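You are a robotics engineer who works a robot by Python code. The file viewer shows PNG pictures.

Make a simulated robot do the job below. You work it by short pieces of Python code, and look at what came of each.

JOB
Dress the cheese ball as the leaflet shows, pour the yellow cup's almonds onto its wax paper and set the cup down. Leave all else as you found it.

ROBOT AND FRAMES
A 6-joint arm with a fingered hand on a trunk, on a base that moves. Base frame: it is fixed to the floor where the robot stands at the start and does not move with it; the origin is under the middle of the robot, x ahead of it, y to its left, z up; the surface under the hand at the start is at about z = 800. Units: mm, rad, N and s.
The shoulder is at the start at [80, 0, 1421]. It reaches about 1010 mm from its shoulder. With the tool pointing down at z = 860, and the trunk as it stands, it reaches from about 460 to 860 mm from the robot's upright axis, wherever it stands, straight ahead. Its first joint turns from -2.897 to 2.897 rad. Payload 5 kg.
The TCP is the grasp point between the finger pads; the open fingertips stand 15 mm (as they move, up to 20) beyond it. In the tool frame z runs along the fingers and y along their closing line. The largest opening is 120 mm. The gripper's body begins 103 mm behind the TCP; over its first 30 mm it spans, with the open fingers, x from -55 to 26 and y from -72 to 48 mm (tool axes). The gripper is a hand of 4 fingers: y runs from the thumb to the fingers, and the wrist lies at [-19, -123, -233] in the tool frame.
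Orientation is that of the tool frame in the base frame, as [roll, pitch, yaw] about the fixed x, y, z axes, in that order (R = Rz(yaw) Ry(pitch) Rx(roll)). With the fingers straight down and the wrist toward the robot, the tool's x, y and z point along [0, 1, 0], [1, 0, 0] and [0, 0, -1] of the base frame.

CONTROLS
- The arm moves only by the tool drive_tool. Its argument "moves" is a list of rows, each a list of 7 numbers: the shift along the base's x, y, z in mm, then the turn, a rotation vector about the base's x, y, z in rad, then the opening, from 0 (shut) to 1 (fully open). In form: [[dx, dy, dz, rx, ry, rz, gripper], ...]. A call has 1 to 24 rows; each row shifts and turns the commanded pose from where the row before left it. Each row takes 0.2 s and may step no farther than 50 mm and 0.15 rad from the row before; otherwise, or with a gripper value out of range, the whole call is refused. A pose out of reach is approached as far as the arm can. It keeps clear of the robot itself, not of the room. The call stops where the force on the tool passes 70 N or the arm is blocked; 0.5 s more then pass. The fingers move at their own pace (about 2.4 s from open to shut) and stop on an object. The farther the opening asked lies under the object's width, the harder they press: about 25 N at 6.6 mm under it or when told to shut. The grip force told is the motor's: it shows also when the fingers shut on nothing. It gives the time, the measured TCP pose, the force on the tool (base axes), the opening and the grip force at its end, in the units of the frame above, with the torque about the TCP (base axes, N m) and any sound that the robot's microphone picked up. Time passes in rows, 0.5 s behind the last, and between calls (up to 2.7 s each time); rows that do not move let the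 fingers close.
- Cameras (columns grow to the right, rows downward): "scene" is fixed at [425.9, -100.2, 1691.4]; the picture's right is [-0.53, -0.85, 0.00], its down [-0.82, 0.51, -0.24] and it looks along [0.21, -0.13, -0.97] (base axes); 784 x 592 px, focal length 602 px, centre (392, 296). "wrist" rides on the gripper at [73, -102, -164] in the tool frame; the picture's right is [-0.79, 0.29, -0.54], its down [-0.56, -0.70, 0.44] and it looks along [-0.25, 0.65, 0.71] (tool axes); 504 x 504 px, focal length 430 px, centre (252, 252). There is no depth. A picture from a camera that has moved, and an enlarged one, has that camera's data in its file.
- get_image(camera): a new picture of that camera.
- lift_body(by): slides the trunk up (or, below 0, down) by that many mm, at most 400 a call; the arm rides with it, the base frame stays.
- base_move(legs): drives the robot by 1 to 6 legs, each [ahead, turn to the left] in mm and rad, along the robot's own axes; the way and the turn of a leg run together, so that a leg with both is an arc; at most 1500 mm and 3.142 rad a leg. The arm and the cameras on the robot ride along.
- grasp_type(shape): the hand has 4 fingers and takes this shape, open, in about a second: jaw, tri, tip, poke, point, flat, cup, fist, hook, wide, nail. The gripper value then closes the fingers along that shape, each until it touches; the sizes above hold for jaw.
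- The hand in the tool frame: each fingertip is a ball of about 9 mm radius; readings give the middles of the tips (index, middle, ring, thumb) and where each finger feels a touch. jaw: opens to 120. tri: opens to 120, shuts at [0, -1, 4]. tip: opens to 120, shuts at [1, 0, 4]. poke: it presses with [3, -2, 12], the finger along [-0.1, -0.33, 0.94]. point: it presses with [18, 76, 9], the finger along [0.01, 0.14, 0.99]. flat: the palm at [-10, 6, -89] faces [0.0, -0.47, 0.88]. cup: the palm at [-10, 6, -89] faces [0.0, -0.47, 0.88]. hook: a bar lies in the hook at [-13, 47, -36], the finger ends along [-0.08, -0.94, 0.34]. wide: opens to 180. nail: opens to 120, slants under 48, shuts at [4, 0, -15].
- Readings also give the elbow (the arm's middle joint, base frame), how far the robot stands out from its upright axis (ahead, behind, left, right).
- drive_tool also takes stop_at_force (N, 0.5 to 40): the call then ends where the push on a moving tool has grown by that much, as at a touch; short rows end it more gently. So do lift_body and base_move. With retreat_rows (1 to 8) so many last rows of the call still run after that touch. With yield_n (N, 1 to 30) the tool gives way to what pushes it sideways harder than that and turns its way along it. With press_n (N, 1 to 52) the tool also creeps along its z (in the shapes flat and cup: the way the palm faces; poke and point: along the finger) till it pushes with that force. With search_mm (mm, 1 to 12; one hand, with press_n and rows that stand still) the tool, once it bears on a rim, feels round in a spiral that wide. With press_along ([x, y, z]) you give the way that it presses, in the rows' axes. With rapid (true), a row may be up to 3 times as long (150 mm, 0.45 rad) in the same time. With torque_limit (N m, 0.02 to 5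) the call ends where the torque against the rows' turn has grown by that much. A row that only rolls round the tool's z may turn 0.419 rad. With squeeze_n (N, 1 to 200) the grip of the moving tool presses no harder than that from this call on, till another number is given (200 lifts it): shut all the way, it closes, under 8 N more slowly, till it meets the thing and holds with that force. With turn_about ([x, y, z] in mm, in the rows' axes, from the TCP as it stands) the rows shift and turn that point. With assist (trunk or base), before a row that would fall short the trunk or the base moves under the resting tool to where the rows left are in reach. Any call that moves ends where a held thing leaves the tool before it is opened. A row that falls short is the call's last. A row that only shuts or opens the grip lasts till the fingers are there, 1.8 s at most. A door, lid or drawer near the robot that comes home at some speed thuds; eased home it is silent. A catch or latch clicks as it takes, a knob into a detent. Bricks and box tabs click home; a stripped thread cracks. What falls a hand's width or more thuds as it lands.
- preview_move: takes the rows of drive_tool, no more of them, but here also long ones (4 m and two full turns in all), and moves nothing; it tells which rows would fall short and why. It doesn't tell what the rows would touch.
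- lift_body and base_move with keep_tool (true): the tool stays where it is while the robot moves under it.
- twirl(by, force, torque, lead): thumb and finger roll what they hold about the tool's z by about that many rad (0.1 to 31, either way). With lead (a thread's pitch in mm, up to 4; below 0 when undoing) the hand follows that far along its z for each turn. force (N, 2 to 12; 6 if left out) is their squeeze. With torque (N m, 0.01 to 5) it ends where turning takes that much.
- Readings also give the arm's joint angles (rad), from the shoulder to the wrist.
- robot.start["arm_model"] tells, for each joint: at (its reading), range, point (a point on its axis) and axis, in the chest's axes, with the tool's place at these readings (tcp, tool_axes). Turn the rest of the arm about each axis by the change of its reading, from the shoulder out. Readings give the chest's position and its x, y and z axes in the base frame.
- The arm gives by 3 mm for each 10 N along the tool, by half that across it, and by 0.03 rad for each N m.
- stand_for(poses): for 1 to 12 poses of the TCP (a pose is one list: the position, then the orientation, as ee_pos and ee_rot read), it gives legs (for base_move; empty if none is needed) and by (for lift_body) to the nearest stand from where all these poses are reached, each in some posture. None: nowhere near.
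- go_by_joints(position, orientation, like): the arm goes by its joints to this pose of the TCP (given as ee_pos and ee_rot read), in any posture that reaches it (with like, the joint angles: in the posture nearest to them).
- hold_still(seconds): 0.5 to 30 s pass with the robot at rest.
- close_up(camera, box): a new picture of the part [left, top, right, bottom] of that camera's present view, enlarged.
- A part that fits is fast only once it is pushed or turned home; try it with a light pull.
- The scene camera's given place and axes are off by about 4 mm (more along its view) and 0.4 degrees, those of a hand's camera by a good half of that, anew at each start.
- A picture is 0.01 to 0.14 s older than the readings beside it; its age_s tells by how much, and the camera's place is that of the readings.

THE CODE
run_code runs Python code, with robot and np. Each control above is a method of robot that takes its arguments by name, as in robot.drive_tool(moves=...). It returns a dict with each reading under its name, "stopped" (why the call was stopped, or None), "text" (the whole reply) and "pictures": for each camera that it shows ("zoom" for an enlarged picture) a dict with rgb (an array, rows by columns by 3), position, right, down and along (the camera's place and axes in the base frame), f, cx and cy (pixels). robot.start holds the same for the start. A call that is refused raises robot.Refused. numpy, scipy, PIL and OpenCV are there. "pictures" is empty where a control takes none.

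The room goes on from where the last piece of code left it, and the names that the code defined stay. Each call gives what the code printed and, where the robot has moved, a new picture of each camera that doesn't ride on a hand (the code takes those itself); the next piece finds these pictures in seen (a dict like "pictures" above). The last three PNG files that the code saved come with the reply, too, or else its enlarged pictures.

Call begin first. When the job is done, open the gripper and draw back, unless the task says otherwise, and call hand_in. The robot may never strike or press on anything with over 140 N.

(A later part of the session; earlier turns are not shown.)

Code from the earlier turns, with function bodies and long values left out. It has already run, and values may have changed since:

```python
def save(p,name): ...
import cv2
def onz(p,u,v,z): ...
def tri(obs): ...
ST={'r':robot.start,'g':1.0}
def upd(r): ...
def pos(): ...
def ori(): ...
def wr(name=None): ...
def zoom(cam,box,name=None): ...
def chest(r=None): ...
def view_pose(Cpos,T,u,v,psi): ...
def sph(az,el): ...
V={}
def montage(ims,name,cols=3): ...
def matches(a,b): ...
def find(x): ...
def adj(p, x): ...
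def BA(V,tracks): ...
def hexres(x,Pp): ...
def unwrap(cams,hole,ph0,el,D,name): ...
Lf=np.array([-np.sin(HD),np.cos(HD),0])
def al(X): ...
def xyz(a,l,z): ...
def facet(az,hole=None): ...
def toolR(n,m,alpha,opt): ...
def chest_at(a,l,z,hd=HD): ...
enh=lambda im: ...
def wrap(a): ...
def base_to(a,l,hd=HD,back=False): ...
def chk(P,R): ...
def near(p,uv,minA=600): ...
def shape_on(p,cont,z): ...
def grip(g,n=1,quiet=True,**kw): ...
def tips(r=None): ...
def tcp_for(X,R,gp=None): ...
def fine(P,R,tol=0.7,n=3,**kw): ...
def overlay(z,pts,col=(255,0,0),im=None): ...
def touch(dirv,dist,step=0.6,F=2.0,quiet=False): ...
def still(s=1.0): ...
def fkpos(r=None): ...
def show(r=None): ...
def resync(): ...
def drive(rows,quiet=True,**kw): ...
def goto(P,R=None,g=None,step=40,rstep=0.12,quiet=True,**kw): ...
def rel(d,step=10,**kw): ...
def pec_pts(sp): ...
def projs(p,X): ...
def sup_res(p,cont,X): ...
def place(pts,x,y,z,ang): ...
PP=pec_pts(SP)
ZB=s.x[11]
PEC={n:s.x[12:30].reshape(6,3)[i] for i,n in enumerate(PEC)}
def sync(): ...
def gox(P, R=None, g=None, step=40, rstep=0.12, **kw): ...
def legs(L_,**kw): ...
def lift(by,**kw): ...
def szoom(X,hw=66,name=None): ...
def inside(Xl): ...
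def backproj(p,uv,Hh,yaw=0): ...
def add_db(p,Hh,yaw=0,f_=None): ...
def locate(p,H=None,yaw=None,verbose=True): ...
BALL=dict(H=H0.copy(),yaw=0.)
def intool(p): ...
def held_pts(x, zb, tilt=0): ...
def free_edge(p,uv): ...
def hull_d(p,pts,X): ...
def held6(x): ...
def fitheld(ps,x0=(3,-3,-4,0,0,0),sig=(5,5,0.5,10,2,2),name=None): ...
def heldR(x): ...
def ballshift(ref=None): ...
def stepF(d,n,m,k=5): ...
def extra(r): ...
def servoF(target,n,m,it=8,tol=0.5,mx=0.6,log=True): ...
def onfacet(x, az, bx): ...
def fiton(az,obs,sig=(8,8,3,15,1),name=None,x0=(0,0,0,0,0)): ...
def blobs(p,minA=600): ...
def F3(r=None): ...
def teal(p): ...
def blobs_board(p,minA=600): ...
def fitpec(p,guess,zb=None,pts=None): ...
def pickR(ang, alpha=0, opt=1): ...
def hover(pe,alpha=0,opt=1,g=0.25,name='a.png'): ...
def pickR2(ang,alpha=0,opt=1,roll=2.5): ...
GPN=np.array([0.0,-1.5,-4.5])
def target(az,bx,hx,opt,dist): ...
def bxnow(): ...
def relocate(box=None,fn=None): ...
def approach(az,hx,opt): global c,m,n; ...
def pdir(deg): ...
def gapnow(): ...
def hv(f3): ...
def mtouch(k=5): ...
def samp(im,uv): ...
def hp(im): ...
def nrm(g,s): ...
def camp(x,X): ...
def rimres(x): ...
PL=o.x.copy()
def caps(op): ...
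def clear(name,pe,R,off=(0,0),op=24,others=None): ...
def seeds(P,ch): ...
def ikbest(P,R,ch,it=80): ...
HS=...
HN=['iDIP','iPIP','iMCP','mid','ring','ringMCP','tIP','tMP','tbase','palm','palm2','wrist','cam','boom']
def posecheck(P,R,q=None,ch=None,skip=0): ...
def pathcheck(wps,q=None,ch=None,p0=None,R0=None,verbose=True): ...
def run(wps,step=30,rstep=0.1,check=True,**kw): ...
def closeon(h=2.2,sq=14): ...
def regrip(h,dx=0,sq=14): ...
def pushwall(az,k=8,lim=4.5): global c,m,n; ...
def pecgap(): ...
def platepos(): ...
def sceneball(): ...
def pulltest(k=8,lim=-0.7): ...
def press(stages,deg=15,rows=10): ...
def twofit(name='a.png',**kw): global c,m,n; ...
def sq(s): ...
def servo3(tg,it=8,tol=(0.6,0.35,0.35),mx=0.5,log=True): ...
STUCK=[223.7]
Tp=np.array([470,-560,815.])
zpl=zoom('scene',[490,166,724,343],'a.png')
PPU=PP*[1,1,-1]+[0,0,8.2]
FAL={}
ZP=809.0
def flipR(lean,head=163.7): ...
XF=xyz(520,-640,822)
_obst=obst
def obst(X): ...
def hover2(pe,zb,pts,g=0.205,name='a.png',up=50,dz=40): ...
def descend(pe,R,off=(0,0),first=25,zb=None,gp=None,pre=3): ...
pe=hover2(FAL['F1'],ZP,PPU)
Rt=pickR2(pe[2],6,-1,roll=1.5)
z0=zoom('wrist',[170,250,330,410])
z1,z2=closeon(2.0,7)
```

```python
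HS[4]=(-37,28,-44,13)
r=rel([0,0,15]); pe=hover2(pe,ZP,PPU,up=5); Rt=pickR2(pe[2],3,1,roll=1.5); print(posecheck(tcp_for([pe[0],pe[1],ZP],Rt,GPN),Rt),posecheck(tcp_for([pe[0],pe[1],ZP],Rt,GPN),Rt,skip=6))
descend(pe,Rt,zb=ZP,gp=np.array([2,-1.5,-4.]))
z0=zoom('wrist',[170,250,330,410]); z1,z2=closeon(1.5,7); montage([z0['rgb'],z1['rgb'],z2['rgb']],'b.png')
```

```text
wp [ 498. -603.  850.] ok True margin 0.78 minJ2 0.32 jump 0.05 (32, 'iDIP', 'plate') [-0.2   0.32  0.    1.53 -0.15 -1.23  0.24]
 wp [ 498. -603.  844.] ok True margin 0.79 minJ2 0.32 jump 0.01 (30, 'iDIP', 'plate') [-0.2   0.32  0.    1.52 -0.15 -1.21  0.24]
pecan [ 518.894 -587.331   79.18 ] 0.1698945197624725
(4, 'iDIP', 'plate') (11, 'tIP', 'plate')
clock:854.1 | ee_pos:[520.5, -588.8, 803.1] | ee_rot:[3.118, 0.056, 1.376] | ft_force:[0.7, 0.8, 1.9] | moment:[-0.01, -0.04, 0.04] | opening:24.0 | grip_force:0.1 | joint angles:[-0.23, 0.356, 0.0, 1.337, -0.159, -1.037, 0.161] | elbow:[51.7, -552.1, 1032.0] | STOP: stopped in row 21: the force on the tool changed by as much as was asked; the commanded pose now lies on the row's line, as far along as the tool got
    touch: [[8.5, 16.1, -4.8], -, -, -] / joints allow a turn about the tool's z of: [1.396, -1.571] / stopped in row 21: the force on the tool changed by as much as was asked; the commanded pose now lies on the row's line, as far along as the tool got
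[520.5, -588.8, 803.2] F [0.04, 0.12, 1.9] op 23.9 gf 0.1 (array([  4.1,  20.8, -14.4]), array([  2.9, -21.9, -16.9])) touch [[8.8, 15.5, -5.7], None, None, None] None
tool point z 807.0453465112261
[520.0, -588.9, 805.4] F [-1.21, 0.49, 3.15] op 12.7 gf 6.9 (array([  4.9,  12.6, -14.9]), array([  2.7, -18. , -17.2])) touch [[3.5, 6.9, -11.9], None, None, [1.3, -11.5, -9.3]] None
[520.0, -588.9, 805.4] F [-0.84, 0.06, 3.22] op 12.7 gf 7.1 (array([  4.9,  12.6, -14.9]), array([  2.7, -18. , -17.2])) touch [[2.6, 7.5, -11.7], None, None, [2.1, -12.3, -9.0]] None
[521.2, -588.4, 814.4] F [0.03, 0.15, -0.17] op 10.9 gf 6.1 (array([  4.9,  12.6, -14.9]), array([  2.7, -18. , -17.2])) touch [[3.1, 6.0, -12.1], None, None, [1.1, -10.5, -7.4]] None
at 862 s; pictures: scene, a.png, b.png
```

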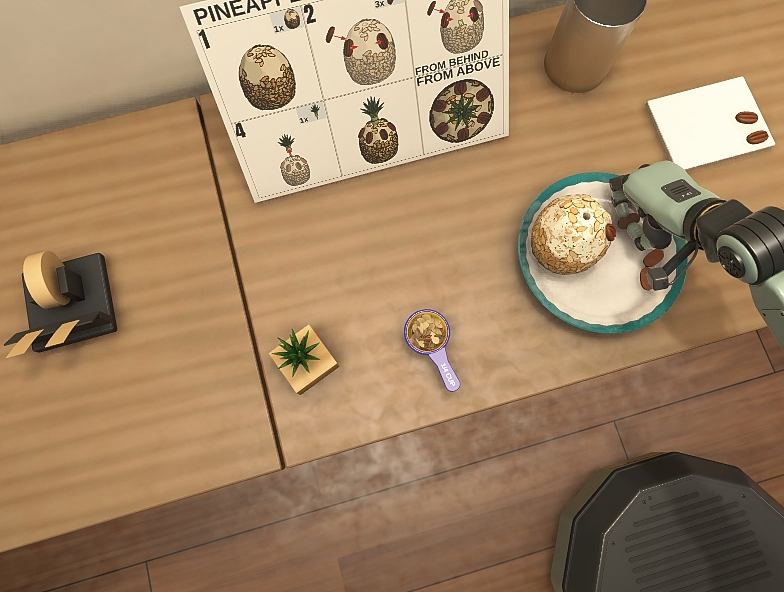

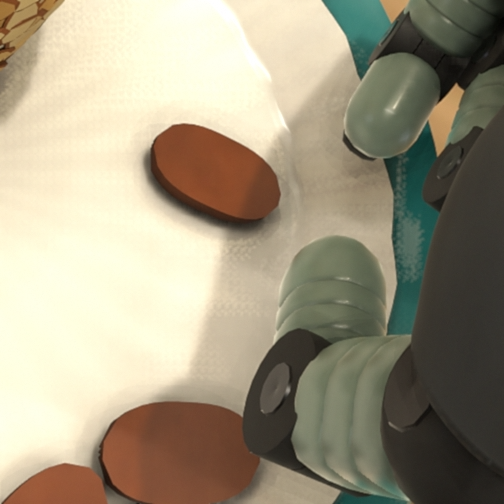

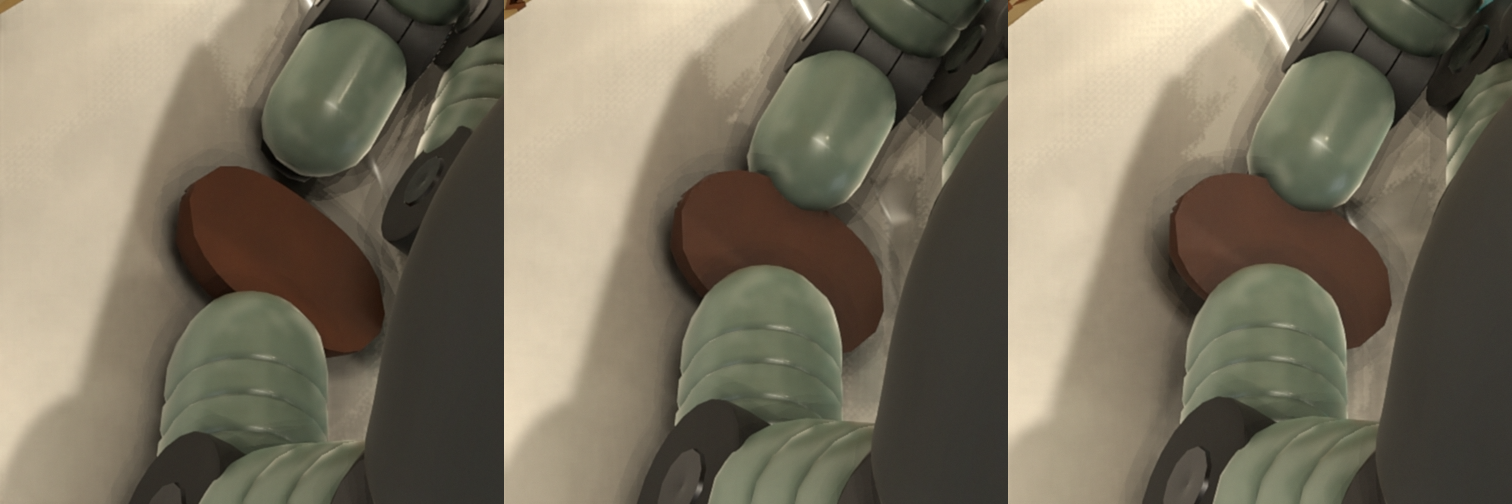

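```python
ZT=800.
SITE=xyz(512,-740,ZT); print(SITE)
def setdown(X,ang,Rrel,gp,open_to=0.2,via=None):
    R=pickR(ang)*Rrel
    wps=[(ST['C']+[0,0,max(0,890-ST['C'][2])],None)]+(via or [])+[(tcp_for(X+[0,0,80],R,gp),R),(tcp_for(X+[0,0,12],R,gp),R)]
    run(wps,step=25); r=touch([0,0,-1],20,step=0.6,F=1.8,quiet=True); print('tool point z',(pos()+ori().apply(gp))[2])
    r=drive([[0,0,0,0,0,0,open_to]]*3); r=rel([0,0,14],step=4)
Rrel=pickR(pe[2]).inv()*Rt
setdown(SITE,74,Rrel,np.array([2,-1.5,-3.]))
pe=hover2(np.r_[SITE[:2],74],ZT,PPU,up=3,g=0.22)
Rt=pickR2(pe[2],30,-1,roll=1.5); GPF=np.array([-1.5,-1.5,-5.5])
print(posecheck(tcp_for([pe[0],pe[1],ZT],Rt,GPF),Rt))
descend(pe,Rt,off=(-7,0),zb=ZT,gp=GPF)
z0=zoom('wrist',[170,250,330,410]); z1,z2=closeon(1.0,7); montage([z0['rgb'],z1['rgb'],z2['rgb']],'b.png')
```

```text
[ 283.727 -853.957  800.   ]
 wp [ 521. -589.  890.] ok True margin 0.73 minJ2 0.36 jump 0.06 (25, 'iDIP', 'plate') [-0.23  0.39  0.    1.55 -0.14 -1.28  0.12]
 wp [ 285. -856.  877.] ok True margin 0.61 minJ2 0.10 jump 0.06 (64, 'iDIP', 'ball') [ 0.5   0.1   0.    1.92  0.27 -1.39 -0.48]
 wp [ 285. -856.  809.] ok True margin 0.68 minJ2 0.06 jump 0.06 (23, 'iDIP', 'table') [ 0.5   0.06  0.    1.76  0.29 -1.21 -0.54]
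clock:872.1 | ee_pos:[284.8, -856.3, 799.2] | ee_rot:[3.114, 0.051, 1.295] | ft_force:[-0.7, -0.4, 1.6] | moment:[0.0, 0.02, 0.03] | opening:10.0 | grip_force:7.1 | joint angles:[0.504, 0.054, 0.0, 1.731, 0.293, -1.175, -0.553] | elbow:[-83.4, -590.2, 995.6] | STOP: stopped in row 20: the force on the tool changed by as much as was asked; the commanded pose now lies on the row's line, as far along as the tool got
    touch: [[4.3, 7.8, -13.4], -, -, [0.3, -10.7, -7.1]] / joints allow a turn about the tool's z of: [2.443, -2.269] / stopped in row 20: the force on the tool changed by as much as was asked; the commanded pose now lies on the row's line, as far along as the tool got
tool point z 802.0516731615187
 wp [ 271. -873.  838.] ok True margin 0.66 minJ2 0.08 jump 0.07 (39, 'iDIP', 'table') [ 0.57  0.11  0.    1.8   0.34 -1.35 -0.55]
 wp [ 271. -873.  836.] ok True margin 0.66 minJ2 0.11 jump 0.01 (48, 'iDIP', 'table') [ 0.57  0.11  0.    1.79  0.34 -1.34 -0.55]
pecan [ 285.931 -853.799   72.768] 0.5358088434197021
(3, 'ring', 'table')
clock:882.4 | ee_pos:[284.8, -858.0, 796.1] | ee_rot:[3.117, -0.52, 1.271] | ft_force:[0.7, 0.4, 1.5] | moment:[-0.02, 0.04, -0.01] | opening:26.0 | grip_force:0.1 | joint angles:[0.733, 0.23, 0.0, 1.381, 0.792, -1.381, -0.59] | elbow:[-53.4, -656.8, 1010.7] | STOP: stopped in row 9: the force on the tool changed by as much as was asked; the commanded pose now lies on the row's line, as far along as the tool got
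    touch: [-, -, -, [-3.4, -26.0, -6.8]] / joints allow a turn about the tool's z of: [2.269, -1.047] / stopped in row 9: the force on the tool changed by as much as was asked; the commanded pose now lies on the row's line, as far along as the tool got
[284.7, -856.8, 796.2] F [0.52, -0.55, 1.62] op 26.0 gf 0.0 (array([  3.6,  22.1, -15.4]), array([  2.3, -23. , -15.6])) touch [None, None, None, [-4.4, -25.9, -6.9]] None
tool point z 800.2064947192397
[284.7, -856.9, 796.2] F [-0.63, 0.06, 0.6] op 12.9 gf 6.6 (array([  5.1,  14.8, -15.1]), array([  2.5, -18.2, -16.8])) touch [[3.1, 8.4, -12.8], None, None, [3.2, -10.7, -13.2]] None
[284.7, -856.9, 796.2] F [0.31, 0.19, 0.34] op 12.9 gf 6.8 (array([  5.1,  14.8, -15.1]), array([  2.5, -18.2, -16.8])) touch [[3.0, 7.8, -12.1], None, None, [3.5, -10.6, -12.8]] None
[285.3, -857.5, 806.6] F [-0.13, -0.03, -0.04] op 12.5 gf 7.2 (array([  5.1,  14.8, -15.1]), array([  3.5, -18. , -16.2])) touch [[3.1, 7.8, -12.4], None, None, [3.3, -10.7, -13.2]] None
at 890 s; pictures: scene, a.png, b.png
```

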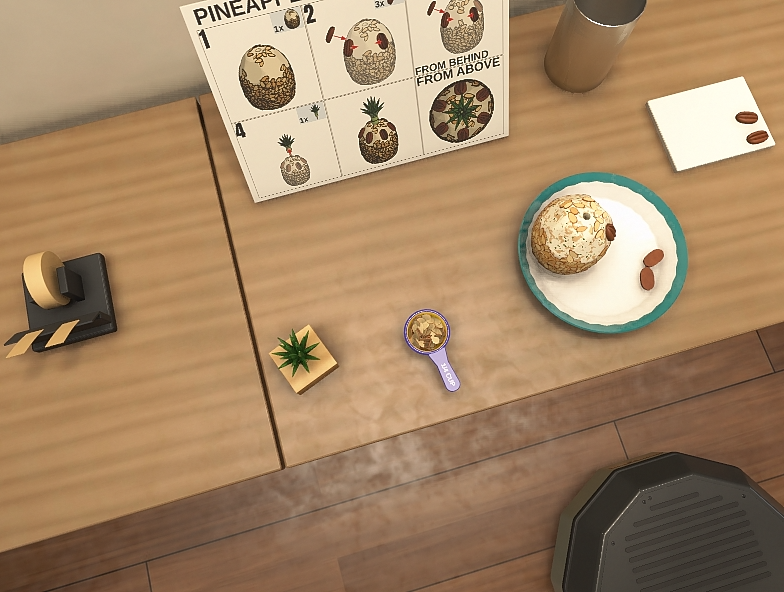

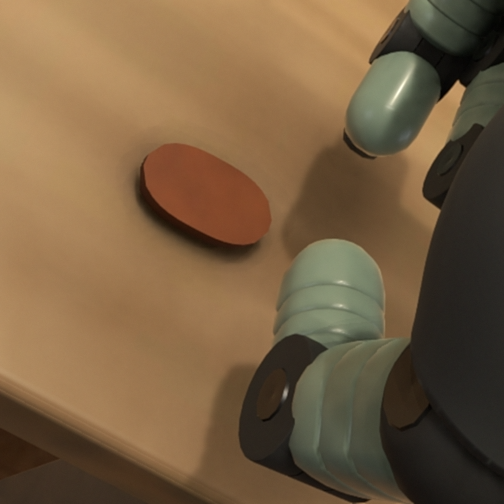

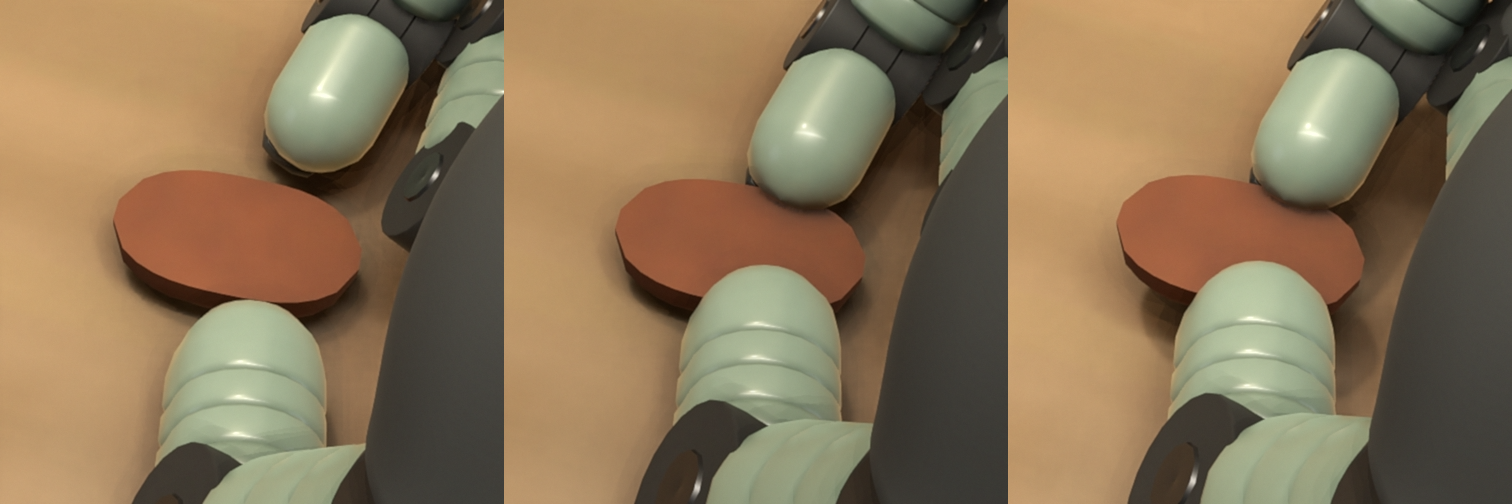

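```python
TIPP=np.array([23.7,-1.5,-0.2])
def flipwps(site,head=74,lean=86):
    Rf=flipR(lean,head); return [(ST['C']+[0,0,70],None),(tcp_for(site+[0,0,80],flipR(25,head),TIPP),flipR(25,head)),(tcp_for(site+[0,0,60],Rf,TIPP),Rf),(tcp_for(site+[0,0,8],Rf,TIPP),Rf)]
S2=xyz(505,-770,ZT); wps=flipwps(S2); ok=pathcheck(wps); print(ok)
if ok:
    run(wps,step=15,rstep=0.08,check=False); r=touch([0,0,-1],10,step=0.6,F=1.8,quiet=True); show()
    z=wr('a.png'); z=zoom('wrist',[170,250,330,410],'b.png')
```

```text
wp [ 285. -858.  877.] ok True margin 0.46 minJ2 0.23 jump 0.07 (37, 'ring', 'table') [ 0.73  0.24  0.    1.61  0.78 -1.55 -0.42]
 wp [ 264. -902.  890.] ok True margin 0.47 minJ2 0.06 jump 0.09 (90, 'ring', 'table') [ 0.41  0.06  0.    1.97 -0.07 -1.27 -0.57]
 wp [ 270. -883.  884.] ok True margin 0.59 minJ2 -0.07 jump 0.15 (23, 'cam', 'table') [-0.04 -0.05  0.    1.53 -1.57 -0.97  0.12]
 wp [ 270. -883.  832.] ok True margin 1.03 minJ2 -0.04 jump 0.07 (11, 'palm', 'table') [-0.04 -0.02  0.    1.33 -1.68 -0.98  0.31]
True
clock:902.1 | ee_pos:[271.2, -883.1, 823.3] | ee_rot:[-3.138, 1.498, 1.293] | ft_force:[0.6, 0.6, 0.6] | moment:[0.01, -0.02, 0.01] | opening:9.9 | grip_force:2.6 | joint angles:[-0.044, -0.003, 0.0, 1.295, -1.691, -0.977, 0.342] | elbow:[-89.3, -555.8, 990.3] | STOP: stopped in row 14: the force on the tool changed by as much as was asked; the commanded pose now lies on the row's line, as far along as the tool got
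    touch: [[2.7, 6.2, -9.8], -, -, [3.2, -12.1, -7.1]] / joints allow a turn about the tool's z of: [0.873, -2.269] / stopped in row 14: the force on the tool changed by as much as was asked; the commanded pose now lies on the row's line, as far along as the tool got
[271.2, -883.1, 823.3] F [0.6, 0.6, 0.6] op 9.9 gf 2.6 (array([  4.7,  12.8, -13.9]), array([  3.1, -17.6, -15.9])) touch [[2.7, 6.2, -9.8], None, None, [3.2, -12.1, -7.1]] stopped in row 14: the force on the tool changed by as much as was asked; the commanded pose now lies on the row's line, as far along as the tool got
at 902 s; pictures: scene, a.png, b.png
```

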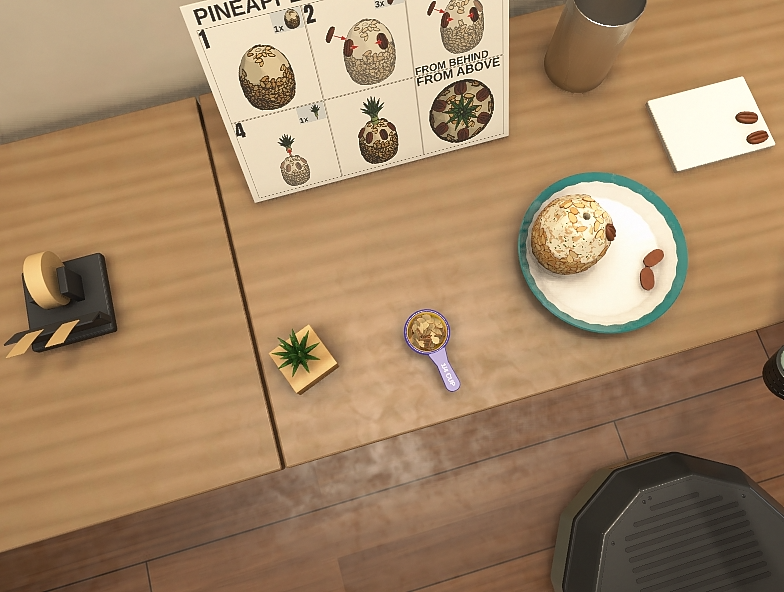

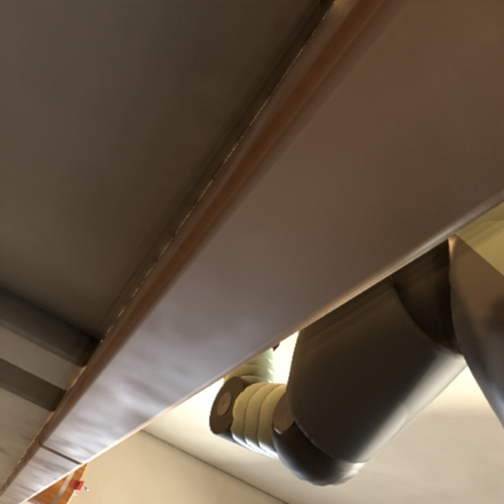

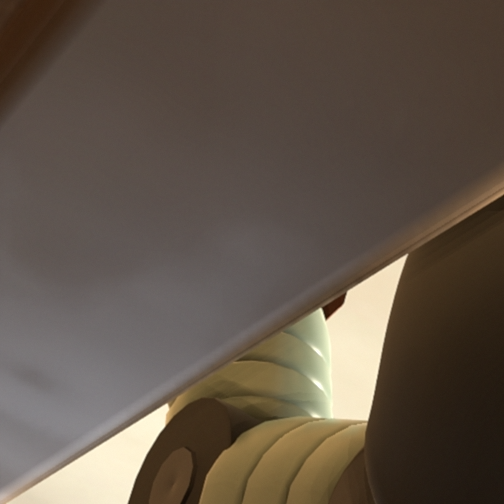

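```python
r=drive([[0,0,0,0,0,0,0.3]]*4); print(extra(r)); r=still(0.5)
run([(ST['C']+[0,0,70],None),(tcp_for(S2+[0,0,110],flipR(20,74),GPN),flipR(20,74))],step=12,rstep=0.1)
R=pickR(74); run([(tcp_for(S2+Lf*15+[0,0,70],R,GPN)+R.apply([-25,-8,0]),R)]); r=still(0.5); w=wr('a.png')
```

```text
[]
 wp [ 272. -883.  894.] ok True margin 1.00 minJ2 -0.05 jump 0.09 (15, 'cam', 'table') [-0.04 -0.05  0.    1.56 -1.54 -0.97  0.08]
 wp [ 270. -883.  906.] ok True margin 0.54 minJ2 -0.07 jump 0.14 (38, 'cam', 'table') [ 0.41  0.08  0.    2.02 -0.01 -1.37 -0.53]
 wp [ 260. -889.  866.] ok True margin 0.58 minJ2 0.09 jump 0.10 (78, 'iDIP', 'table') [ 0.62  0.13  0.    1.84  0.36 -1.43 -0.57]
at 911 s; pictures: scene, a.png
```

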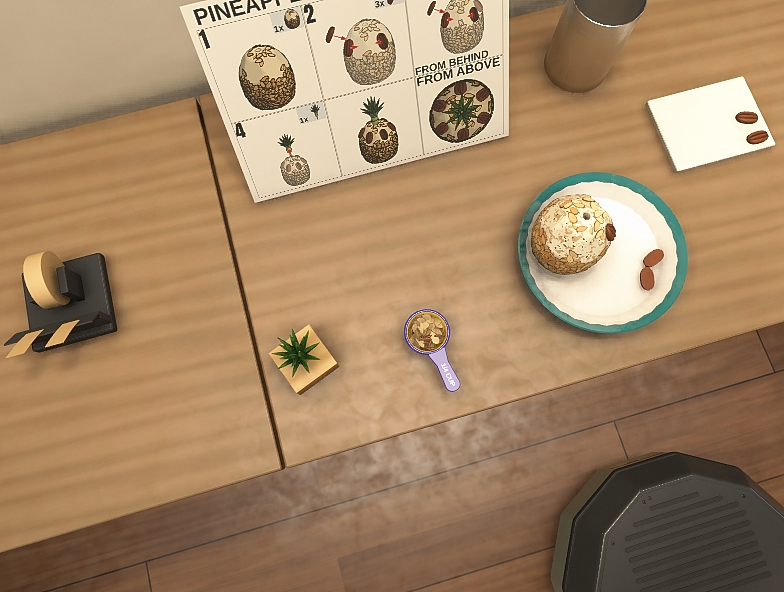

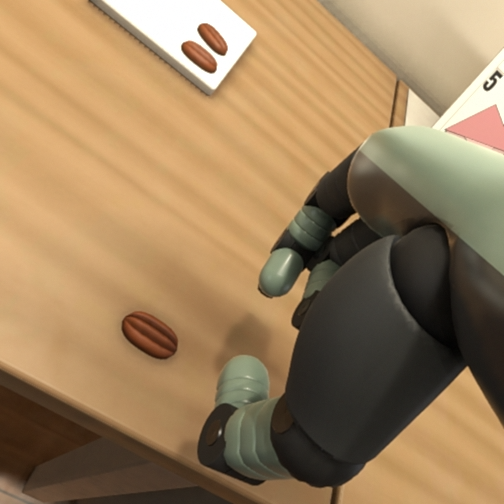

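```python
def blobs_board(p,minA=600):
    im=cv2.GaussianBlur(p['rgb'],(3,3),0).astype(float); r_,g_,b_=im[...,0],im[...,1],im[...,2]
    m=(((r_-g_)>0.30*r_)&(g_<135)&((r_-g_)>1.35*(g_-b_)))|((im.sum(-1)<130)&(r_>1.5*g_))
    m=cv2.morphologyEx(m.astype(np.uint8),cv2.MORPH_CLOSE,np.ones((5,5),np.uint8)); m=cv2.morphologyEx(m,cv2.MORPH_OPEN,np.ones((3,3),np.uint8))
    cs,_=cv2.findContours(m,cv2.RETR_EXTERNAL,cv2.CHAIN_APPROX_NONE); out=[]
    for c in cs:
        if cv2.contourArea(c)>minA:
            h=cv2.convexHull(c); Mo=cv2.moments(h); out.append((np.array([Mo['m10']/Mo['m00']+.5,Mo['m01']/Mo['m00']+.5]),c[:,0,:]+0.5))
    return out
def pick_plain(guess,zb,pts=PP,h=0.8,sqz=7,g=0.205,up=5):
    pe=hover2(np.array(guess,float),zb,pts,up=up,g=g); Rt=pickR2(pe[2],6,-1,roll=1.5); descend(pe,Rt,zb=zb)
    z1,z2=closeon(h,sqz); assert ST['r']['opening']>6,'missed'; return pe,z2
RREL6=pickR(0).inv()*pickR2(0,6,-1,1.5)
X=onz(w,150,335,804); print(X)
pe,z2=pick_plain([X[0],X[1],74],ZT); save(z2,'b.png')
SPOT=[xyz(745,-560,ZB),xyz(798,-562,ZB),xyz(762,-612,ZB)]
r=rel([0,0,80],step=20); r=legs([[50,0]])
setdown(SPOT[0],74,RREL6,np.array([0,-1.5,-3.5])); PEC['A']=np.r_[SPOT[0][:2],74]
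r=rel([0,0,70],step=20)
```

```text
[ 276.555 -862.85   804.   ]
 wp [ 264. -882.  840.] ok True margin 0.61 minJ2 0.11 jump 0.04 (54, 'iDIP', 'table') [ 0.6   0.11  0.    1.79  0.35 -1.36 -0.57]
 wp [ 264. -882.  836.] ok True margin 0.66 minJ2 0.11 jump 0.01 (48, 'iDIP', 'table') [ 0.6   0.11  0.    1.78  0.35 -1.35 -0.58]
pecan [ 277.007 -863.676   70.129] 0.1640007839729466
clock:919.5 | ee_pos:[278.7, -862.1, 793.1] | ee_rot:[3.114, -0.102, 1.222] | ft_force:[0.4, 0.5, 1.3] | moment:[0.01, 0.0, 0.01] | opening:24.8 | grip_force:0.0 | joint angles:[0.583, 0.084, 0.0, 1.672, 0.412, -1.211, -0.513] | elbow:[-78.8, -601.9, 997.1] | STOP: stopped in row 13: the force on the tool changed by as much as was asked; the commanded pose now lies on the row's line, as far along as the tool got
    touch: [-, -, -, [-2.1, -15.4, -6.8]] / joints allow a turn about the tool's z of: [2.443, -2.618] / stopped in row 13: the force on the tool changed by as much as was asked; the commanded pose now lies on the row's line, as far along as the tool got
[278.7, -861.9, 792.9] F [-0.04, 0.35, 1.18] op 24.8 gf 0.1 (array([  3.8,  21.8, -14.9]), array([  1.5, -21.9, -17.4])) touch [None, None, None, [-4.1, -16.9, -7.2]] None
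tool point z 797.3337386154762
[278.3, -862.4, 795.3] F [0.09, 0.14, 0.84] op 10.9 gf 7.3 (array([  4.9,  14.2, -14.2]), array([  2.9, -18.4, -15.1])) touch [[0.2, 6.9, -6.5], None, None, [-2.1, -12.1, -6.9]] None
[278.3, -862.3, 795.3] F [0.23, -0.23, 1.18] op 10.9 gf 6.9 (array([  4.9,  14.2, -14.2]), array([  2.9, -18.4, -15.1])) touch [[-0.7, 7.9, -6.9], None, None, [-1.5, -12.2, -6.8]] None
[279.8, -863.6, 805.0] F [-0.13, -0.12, -0.07] op 10.7 gf 7.2 (array([  4.9,  13. , -14.1]), array([  2.9, -18.4, -15.1])) touch [[0.1, 7.1, -6.2], None, None, [-1.7, -11.8, -6.4]] None
base [   3.503 -557.11     0.   ] -15.98552248414997 None
 wp [ 325. -876.  890.] ok True margin 0.54 minJ2 0.13 jump 0.01 (104, 'iDIP', 'table') [ 0.58  0.13  0.    1.9   0.38 -1.46 -0.4 ]
 wp [ 560. -747.  888.] ok True margin 0.56 minJ2 0.14 jump 0.06 (103, 'iDIP', 'table') [ 0.09  0.43  0.    1.46  0.14 -1.23 -0.05]
 wp [ 560. -747.  820.] ok True margin 0.84 minJ2 0.41 jump 0.06 (35, 'iDIP', 'table') [ 0.09  0.41  0.    1.29  0.16 -1.04 -0.08]
clock:939.7 | ee_pos:[560.1, -748.0, 808.3] | ee_rot:[3.114, -0.107, 1.293] | ft_force:[-0.6, 0.4, -0.8] | moment:[0.0, 0.01, 0.0] | opening:10.4 | grip_force:7.3 | joint angles:[0.091, 0.405, 0.0, 1.26, 0.169, -1.004, -0.096] | elbow:[103.9, -628.6, 1039.7] | STOP: stopped in row 22: the force on the tool changed by as much as was asked; the commanded pose now lies on the row's line, as far along as the tool got
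    touch: [[0.0, 6.8, -6.7], -, -, [-1.3, -11.9, -6.9]] / joints allow a turn about the tool's z of: [1.571, -1.047] / stopped in row 22: the force on the tool changed by as much as was asked; the commanded pose now lies on the row's line, as far along as the tool got
tool point z 811.7375116385596
at 944 s; pictures: scene, a.png, b.png
```

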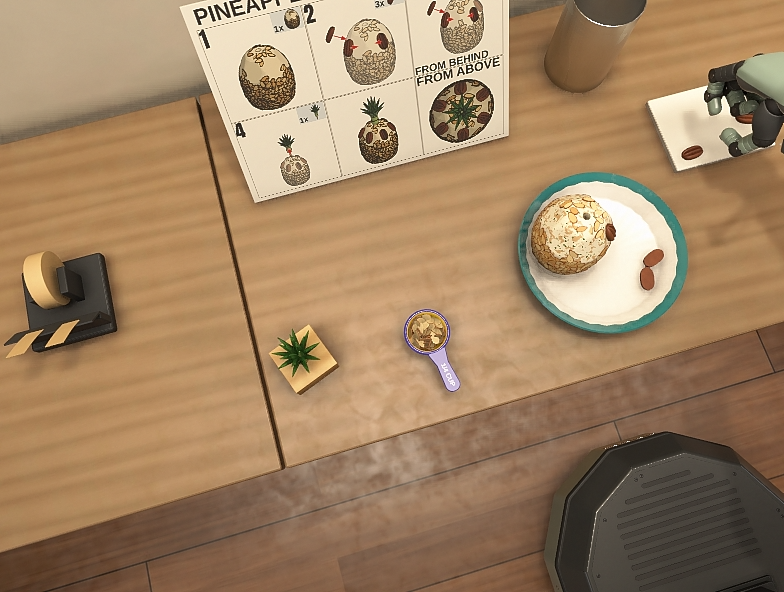

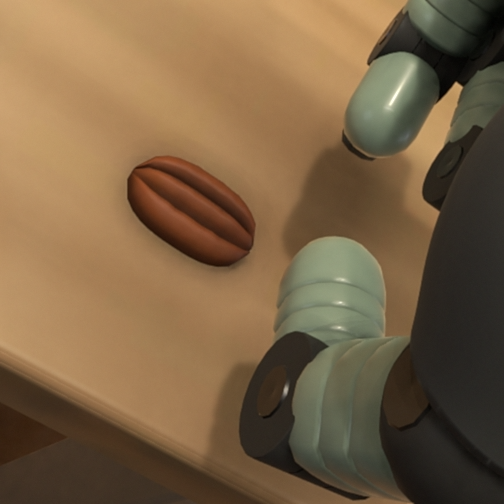

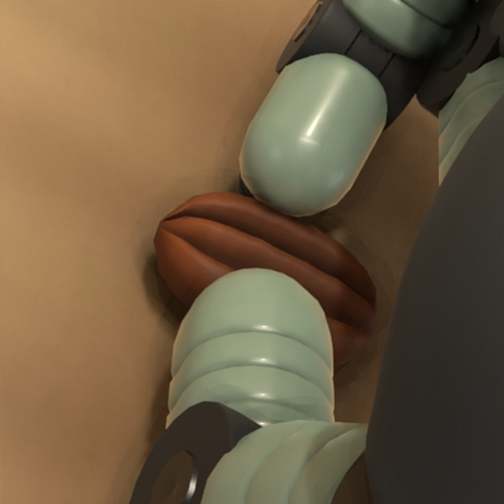

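```python
ZT=798.5; ZP=807.8
def allclear(P,R,k=4):
    out=[]
    for nm,s in zip(HN,HS):
        X=P+R.apply(s[:3]); kk,v=min(obst(X).items(),key=lambda kv:kv[1]); out.append((round(float(v-s[3])),nm,kk))
    return sorted(out)[:k]
for nm in('F3','F2'):
    pe=FAL[nm]
    for roll in(1.5,-6,-12):
        R=pickR2(pe[2],3,-1,roll); print(nm,roll,allclear(tcp_for([pe[0],pe[1],ZP+2],R,GPN),R),chk(tcp_for([pe[0],pe[1],ZP+2],R,GPN),R))
for nm,dst in(('F3',(443,-538)),('F2',(472,-575))):
    pe=FAL[nm]
    for hd_ in(60,80,100):
        R=pickR2(hd_,3,-1,0); print('drag',nm,hd_,allclear(tcp_for([pe[0],pe[1],ZP+8.2],R,GPN),R,2),allclear(tcp_for([*dst,ZP+8.2],R,GPN),R,2))
    R=pickR2(pe[2],3,-1,0); print('then pick',allclear(tcp_for([*dst,ZP+1],R,GPN),R))
```

```text
F3 1.5 [(-10, 'tIP', 'plate'), (11, 'iDIP', 'plate'), (11, 'tMP', 'plate'), (13, 'ringMCP', 'ball')] (True, 0.47)
F3 -6 [(-4, 'tIP', 'plate'), (2, 'ringMCP', 'ball'), (4, 'iDIP', 'plate'), (12, 'iPIP', 'ball')] (True, 0.42)
F3 -12 [(-5, 'ringMCP', 'ball'), (-1, 'iDIP', 'plate'), (2, 'tIP', 'plate'), (5, 'iMCP', 'ball')] (True, 0.38)
F2 1.5 [(-7, 'tIP', 'plate'), (11, 'iDIP', 'plate'), (11, 'tMP', 'plate'), (12, 'ring', 'plate')] (True, 0.85)
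F2 -6 [(-1, 'tIP', 'plate'), (4, 'iDIP', 'plate'), (10, 'ring', 'plate'), (18, 'tMP', 'plate')] (True, 0.7)
F2 -12 [(-1, 'iDIP', 'plate'), (4, 'tIP', 'plate'), (7, 'ring', 'plate'), (17, 'mid', 'plate')] (True, 0.6)
drag F3 60 [(3, 'tIP', 'plate'), (14, 'ring', 'plate')] [(11, 'tIP', 'plate'), (16, 'iDIP', 'plate')]
drag F3 80 [(-2, 'tIP', 'plate'), (16, 'iDIP', 'plate')] [(6, 'iPIP', 'ball'), (7, 'tIP', 'plate')]
drag F3 100 [(-5, 'tIP', 'plate'), (12, 'iPIP', 'ball')] [(-9, 'iPIP', 'ball'), (2, 'iDIP', 'ball')]
then pick [(-10, 'ringMCP', 'ball'), (1, 'iPIP', 'ball'), (2, 'tIP', 'plate'), (3, 'ring', 'ball')]
drag F2 60 [(6, 'ring', 'plate'), (11, 'tIP', 'plate')] [(14, 'ring', 'plate'), (16, 'iDIP', 'plate')]
drag F2 80 [(4, 'tIP', 'plate'), (11, 'ring', 'plate')] [(16, 'iDIP', 'plate'), (17, 'tIP', 'plate')]
drag F2 100 [(-2, 'tIP', 'plate'), (16, 'iDIP', 'plate')] [(11, 'iPIP', 'ball'), (11, 'tIP', 'plate')]
then pick [(6, 'tIP', 'plate'), (8, 'iDIP', 'plate'), (14, 'iPIP', 'ball'), (17, 'ring', 'plate')]
at 944 s; pictures: none, as the robot has not moved
```

```python
def drag(src,dst,hd_=65,turn=0):
    grip(0.02,3); R=pickR2(hd_,3,-1,0); gp=np.array([3.,-2.5,-5.5])
    P=tcp_for([src[0],src[1],ZP+8.2],R,gp)
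    run([(np.r_[P[:2],max(ST['C'][2],880)],R),(P+[0,0,8],R)],step=20)
    r=touch([0,0,-1],14,step=0.5,F=1.6,quiet=True); show()
    d=np.r_[np.array(dst)-src[:2],0]; N=int(np.linalg.norm(d)/1.5)+1; N=min(N,24)
    r=drive([list(d/N)+[0,0,np.radians(turn)/N,0.02]]*N,press_n=2,press_along=[0,0,-1]); show()
    r=rel([0,0,20],step=5)
run([([480,-680,900],None)])
drag(FAL['F2'],(473,-574))
pe=hover2(np.r_[473,-574,96],ZP,PPU,up=3)
```

```text
wp [ 480. -680.  900.] ok True margin 0.64 minJ2 0.20 jump 0.08 (87, 'tIP', 'plate') [ 0.01  0.2   0.    1.84  0.09 -1.36  0.04]
 wp [ 454. -588.  900.] ok True margin 0.54 minJ2 0.13 jump 0.09 (69, 'iDIP', 'ball') [-0.27  0.13  0.    1.95 -0.21 -1.46  0.4 ]
 wp [ 454. -588.  818.] ok True margin 0.60 minJ2 0.08 jump 0.06 (13, 'ring', 'plate') [-0.27  0.08  0.    1.77 -0.22 -1.23  0.45]
clock:953.2 | ee_pos:[454.4, -588.2, 809.9] | ee_rot:[3.141, -0.054, 1.137] | ft_force:[0.2, 0.0, 2.0] | moment:[-0.01, 0.0, 0.0] | opening:3.1 | grip_force:0.0 | joint angles:[-0.264, 0.073, 0.0, 1.747, -0.222, -1.211, 0.449] | elbow:[-8.2, -559.0, 994.4] | STOP: stopped in row 15: the force on the tool changed by as much as was asked; the commanded pose now lies on the row's line, as far along as the tool got
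    touch: [[7.5, 4.9, -5.5], -, -, [-2.1, -2.5, -5.2]] / joints allow a turn about the tool's z of: [1.745, -3.316] / stopped in row 15: the force on the tool changed by as much as was asked; the commanded pose now lies on the row's line, as far along as the tool got
[454.4, -588.2, 809.9] F [0.2, 0.0, 2.0] op 3.1 gf 0.0 (array([  5.5,  10.9, -15.3]), array([  2.8, -10.6, -15.6])) touch [[7.5, 4.9, -5.5], None, None, [-2.1, -2.5, -5.2]] stopped in row 15: the force on the tool changed by as much as was asked; the commanded pose now lies on the row's line, as far along as the tool got
[473.7, -577.9, 810.2] F [0.0, -0.3, 0.5] op 2.4 gf 0.0 (array([  5.1,  10.8, -14.4]), array([  3. , -11.7, -16. ])) touch [None, None, None, [-1.3, -8.4, -6.6]] None
 wp [ 469. -597.  846.] ok True margin 0.72 minJ2 0.12 jump 0.12 (31, 'ring', 'plate') [-0.12  0.15  0.    1.76  0.17 -1.29 -0.26]
 wp [ 469. -597.  843.] ok True margin 0.73 minJ2 0.15 jump 0.01 (28, 'tIP', 'plate') [-0.12  0.15  0.    1.76  0.17 -1.28 -0.26]
pecan [ 459.881 -582.934   97.054] 0.22786882781150744
at 962 s; pictures: scene, a.png
```

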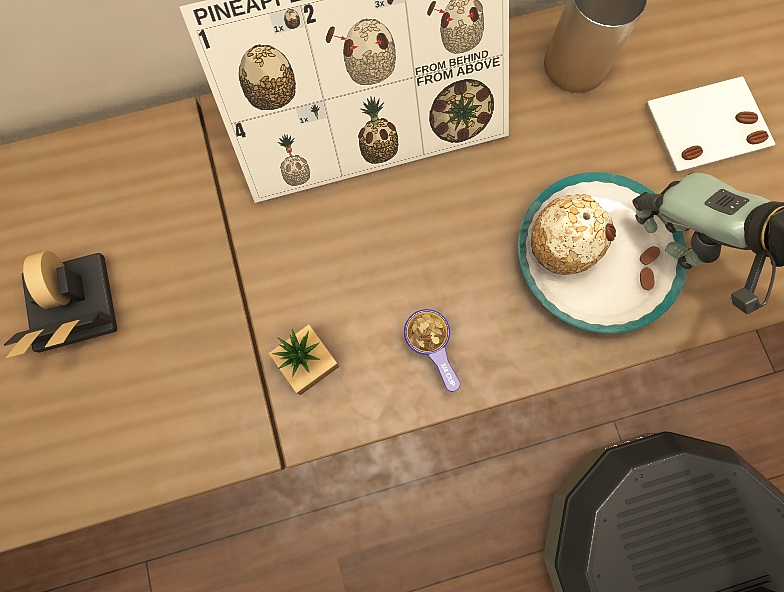

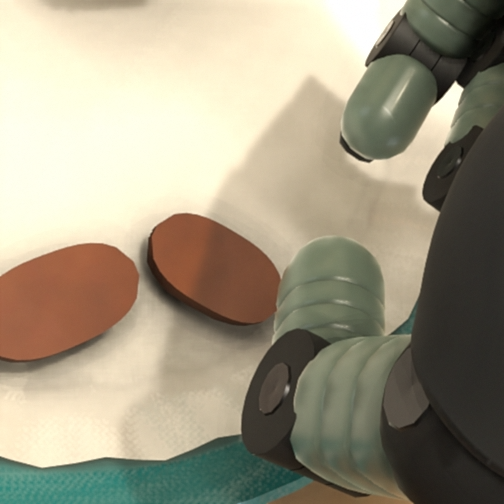

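```python
Rt=pickR2(pe[2],0,-1,-4); print(allclear(tcp_for([pe[0],pe[1],ZP+2],Rt,GPN),Rt))
descend(pe,Rt,zb=ZP,gp=np.array([2,-2.5,-4.5]),pre=7)
z0=zoom('wrist',[170,250,330,410])
d=pickR(pe[2]).apply([0,1,0])*12
r=drive([list(d/10)+[0,0,0,ST['g']]]*10,press_n=1.5,press_along=[0,0,-1]); show()
r=rel(-d/12*5+[0,0,0.5],step=1.5,stop_at_force=3); show()
z1=zoom('wrist',[170,250,330,410]); montage([z0['rgb'],z1['rgb']],'b.png',2)
```

```text
[(2, 'tIP', 'plate'), (6, 'iDIP', 'plate'), (15, 'ring', 'plate'), (19, 'tMP', 'plate')]
clock:964.0 | ee_pos:[463.8, -584.2, 814.1] | ee_rot:[-3.066, -0.003, 1.69] | ft_force:[0.2, 0.2, -0.4] | moment:[0.02, 0.03, 0.03] | opening:23.4 | grip_force:0.1 | joint angles:[-0.15, 0.164, 0.0, 1.674, 0.141, -1.285, -0.251] | elbow:[23.6, -574.9, 1004.5] | STOP: stopped in row 3: the force on the tool changed by as much as was asked; the commanded pose now lies on the row's line, as far along as the tool got
    joints allow a turn about the tool's z of: [2.618, -2.094] / stopped in row 3: the force on the tool changed by as much as was asked; the commanded pose now lies on the row's line, as far along as the tool got
[463.9, -584.2, 814.1] F [0.13, -0.03, -0.22] op 23.4 gf 0.1 (array([  3.6,  21. , -13.7]), array([  2.8, -21.5, -15.9])) touch None None
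tool point z 818.77977436816
[474.4, -582.2, 809.4] F [-0.4, 0.0, 2.0] op 23.5 gf 0.1 (array([  3.6,  21. , -13.7]), array([  2.9, -21.5, -16.6])) touch [None, None, None, [-2.3, -14.7, -6.6]] None
[470.2, -583.5, 808.1] F [1.2, 0.3, 1.0] op 23.5 gf 0.1 (array([  3.6,  21. , -13.7]), array([  1.9, -22.3, -16.2])) touch [None, None, None, [-2.8, -15.5, -5.8]] None
at 969 s; pictures: scene, b.png
```

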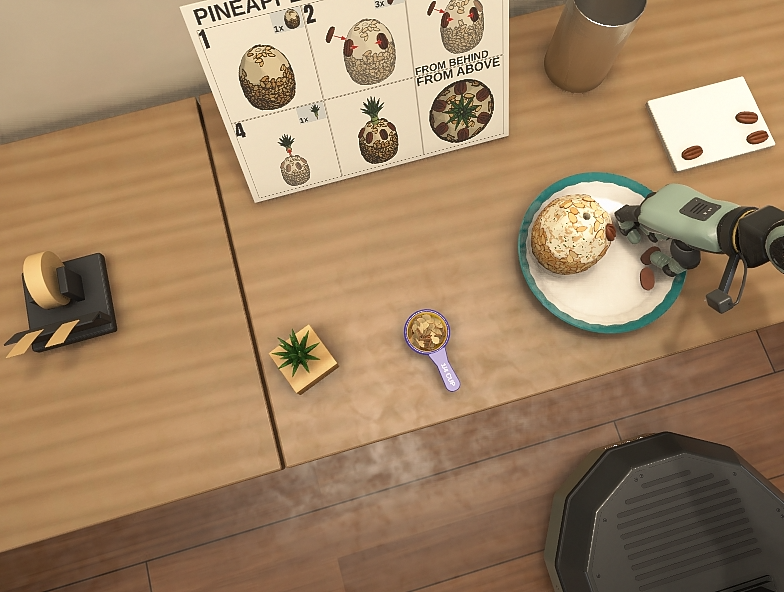

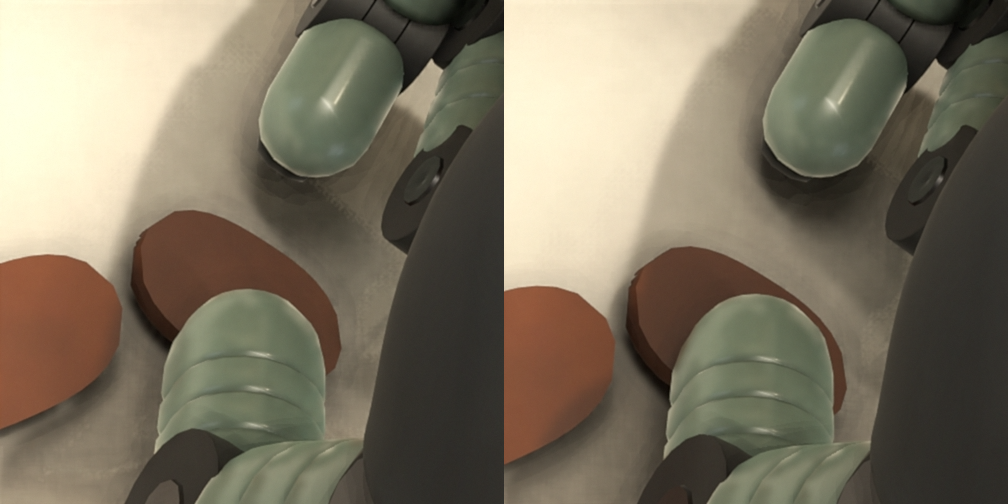

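```python
def descend(pe,R,off=(0,0),first=25,zb=None,gp=None,pre=3):
    zb=ZB if zb is None else zb; gp=GPN if gp is None else gp
    X=np.array([pe[0],pe[1],zb])+pickR(pe[2]).apply([off[0],off[1],0])
    r=gox(tcp_for(X+[0,0,first],R,gp),R,step=12); r=gox(tcp_for(X+[0,0,max(pre,11)],R,gp),R,step=6); r=still(0.5)
    if pre<11: r=gox(tcp_for(X+[0,0,pre],R,gp),R,step=1.2,stop_at_force=3)
    if not r['stopped']: r=touch([0,0,-1],pre+6,step=0.4,F=2.0,quiet=True)
    r=still(1); show(); print('tool point z',(pos()+ori().apply(gp))[2])
r=rel([0,0,20],step=5)
pe=hover2(pe,ZP,PPU,up=3)
Rt=pickR2(pe[2],0,-1,-4); print(allclear(tcp_for([pe[0],pe[1],ZP+2],Rt,GPN),Rt))
descend(pe,Rt,zb=ZP,gp=np.array([2,-1.0,-4.5]),pre=8)
z0=zoom('wrist',[170,250,330,410],'b.png')
```

```text
wp [ 456. -606.  846.] ok True margin 0.70 minJ2 0.13 jump 0.06 (24, 'tIP', 'plate') [-0.09  0.13  0.    1.79  0.19 -1.3  -0.31]
 wp [ 456. -606.  843.] ok True margin 0.71 minJ2 0.12 jump 0.01 (25, 'tIP', 'plate') [-0.09  0.12  0.    1.79  0.19 -1.29 -0.31]
pecan [ 459.929 -583.196   98.094] 0.16903571985585242
[(1, 'tIP', 'plate'), (6, 'iDIP', 'plate'), (15, 'ring', 'plate'), (19, 'iPIP', 'ball')]
clock:975.6 | ee_pos:[464.4, -585.3, 817.5] | ee_rot:[-3.068, 0.006, 1.706] | ft_force:[2.9, 2.1, 1.0] | moment:[-0.08, 0.12, -0.07] | opening:24.7 | grip_force:0.1 | joint angles:[-0.147, 0.168, 0.0, 1.679, 0.145, -1.292, -0.272] | elbow:[25.7, -573.2, 1003.0] | STOP: stopped in row 3: the force on the tool changed by as much as was asked; the commanded pose now lies on the row's line, as far along as the tool got
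    touch: [-, -, -, [-5.6, -54.3, -14.3]] / joints allow a turn about the tool's z of: [2.269, -2.094] / stopped in row 3: the force on the tool changed by as much as was asked; the commanded pose now lies on the row's line, as far along as the tool got
[460.7, -586.3, 816.6] F [2.08, 2.52, 2.57] op 24.9 gf 0.0 (array([  3.6,  21. , -13.7]), array([  2.6, -22. , -16.7])) touch [None, None, None, [-5.8, -54.6, -14.7]] None
tool point z 821.1566681907134
at 977 s; pictures: scene, a.png, b.png
```

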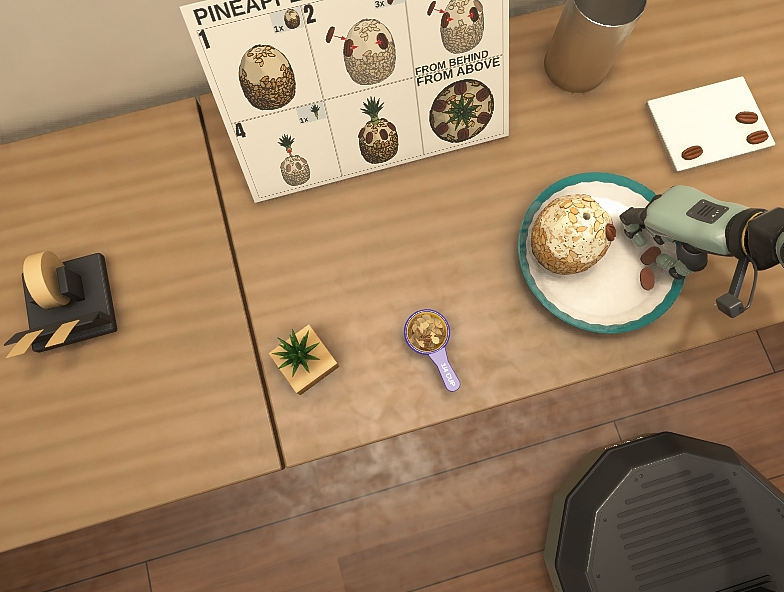

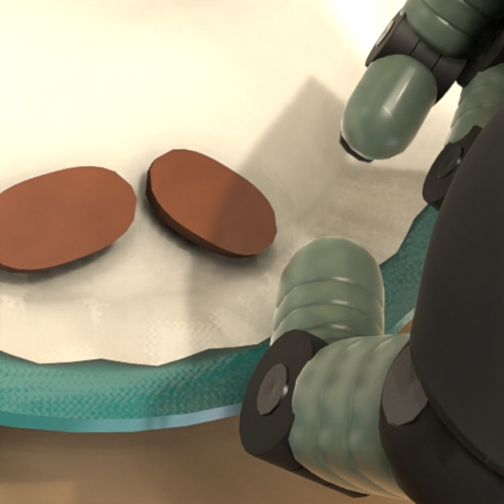

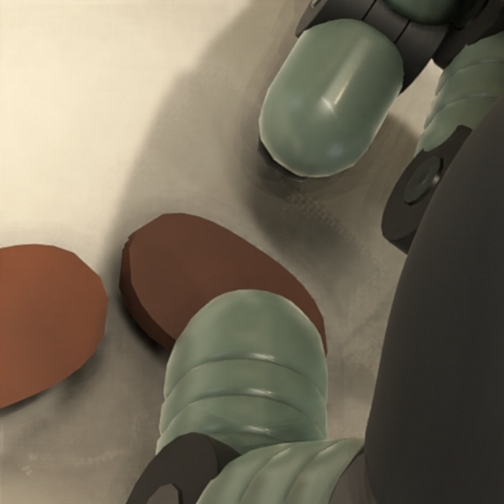

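```python
HS[6]=(2,-48,-27,13)
r=rel([3,3,50],step=6); r=upd(robot.grasp_type(shape='tip')); resync(); grip(0.03,2); grip(0.03,4); show()
def shove(src,dst,xh,back=24,turn=0):
    d=np.r_[np.array(dst,float)-src[:2],0]; u=d/np.linalg.norm(d); R=pickR(xh); gp=np.array([1.,-1.,15.])
    P=tcp_for(np.r_[src[:2],ZP]-u*back,R,gp)
    run([(np.r_[P[:2],890],R),(P+[0,0,22],R)],step=20)
    r=touch([0,0,-1],26,step=0.8,F=1.6,quiet=True); show()
    L_=np.linalg.norm(d)+back-18; N=int(L_/1.5)+1
    rows=[list(u*L_/N)+[0,0,np.radians(turn)/N,0.03]]*N
    r=drive(rows,press_n=1.2,press_along=[0,0,-1]); show()
    r=rel(-u*6+[0,0,3],step=3); r=rel([0,0,45],step=8)
shove(pe,(493,-573),10)
zpl=zoom('scene',[490,166,724,343],'a.png'); z=zoom('wrist',[60,180,380,500],'b.png')
```

```text
[464.1, -584.5, 866.6] F [0.09, -0.18, 0.05] op 3.5 gf 0.1 (array([ 2.4, 11.8,  4.9]), array([  0.1, -12. ,   3.9])) touch None None
 wp [ 436. -591.  890.] ok True margin 0.10 minJ2 0.15 jump 0.11 (33, 'iPIP', 'ball') [-0.46  0.29  0.    1.69 -0.69 -1.9   1.31]
 wp [ 436. -591.  845.] ok True margin 0.15 minJ2 0.27 jump 0.05 (23, 'iDIP', 'plate') [-0.46  0.27  0.    1.6  -0.67 -1.81  1.39]
clock:992.6 | ee_pos:[435.8, -589.8, 835.0] | ee_rot:[3.141, 0.001, 0.169] | ft_force:[0.7, 0.0, 0.1] | moment:[-0.02, 0.04, 0.0] | opening:3.5 | grip_force:0.1 | joint angles:[-0.461, 0.265, 0.0, 1.571, -0.665, -1.789, 1.417] | elbow:[61.1, -533.5, 1015.8] | STOP: stopped in row 13: the force on the tool changed by as much as was asked; the commanded pose now lies on the row's line, as far along as the tool got
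    touch: [[-4.9, 11.8, 14.2], -, -, -] / joints allow a turn about the tool's z of: [0.349, -3.316] / stopped in row 13: the force on the tool changed by as much as was asked; the commanded pose now lies on the row's line, as far along as the tool got
[435.8, -589.8, 835.0] F [0.7, 0.0, 0.1] op 3.5 gf 0.1 (array([ 2.7, 10.9,  5.1]), array([  0.1, -12. ,   3.9])) touch [[-4.9, 11.8, 14.2], None, None, None] stopped in row 13: the force on the tool changed by as much as was asked; the commanded pose now lies on the row's line, as far along as the tool got
[475.0, -579.5, 830.7] F [1.3, 0.7, 1.1] op 2.0 gf 0.0 (array([ 1.2, 11.1,  6.4]), array([  0.1, -12. ,   3.9])) touch [[-4.6, 13.2, 14.8], None, None, [-9.0, -14.0, 14.3]] None
at 1002 s; pictures: scene, a.png, b.png
```

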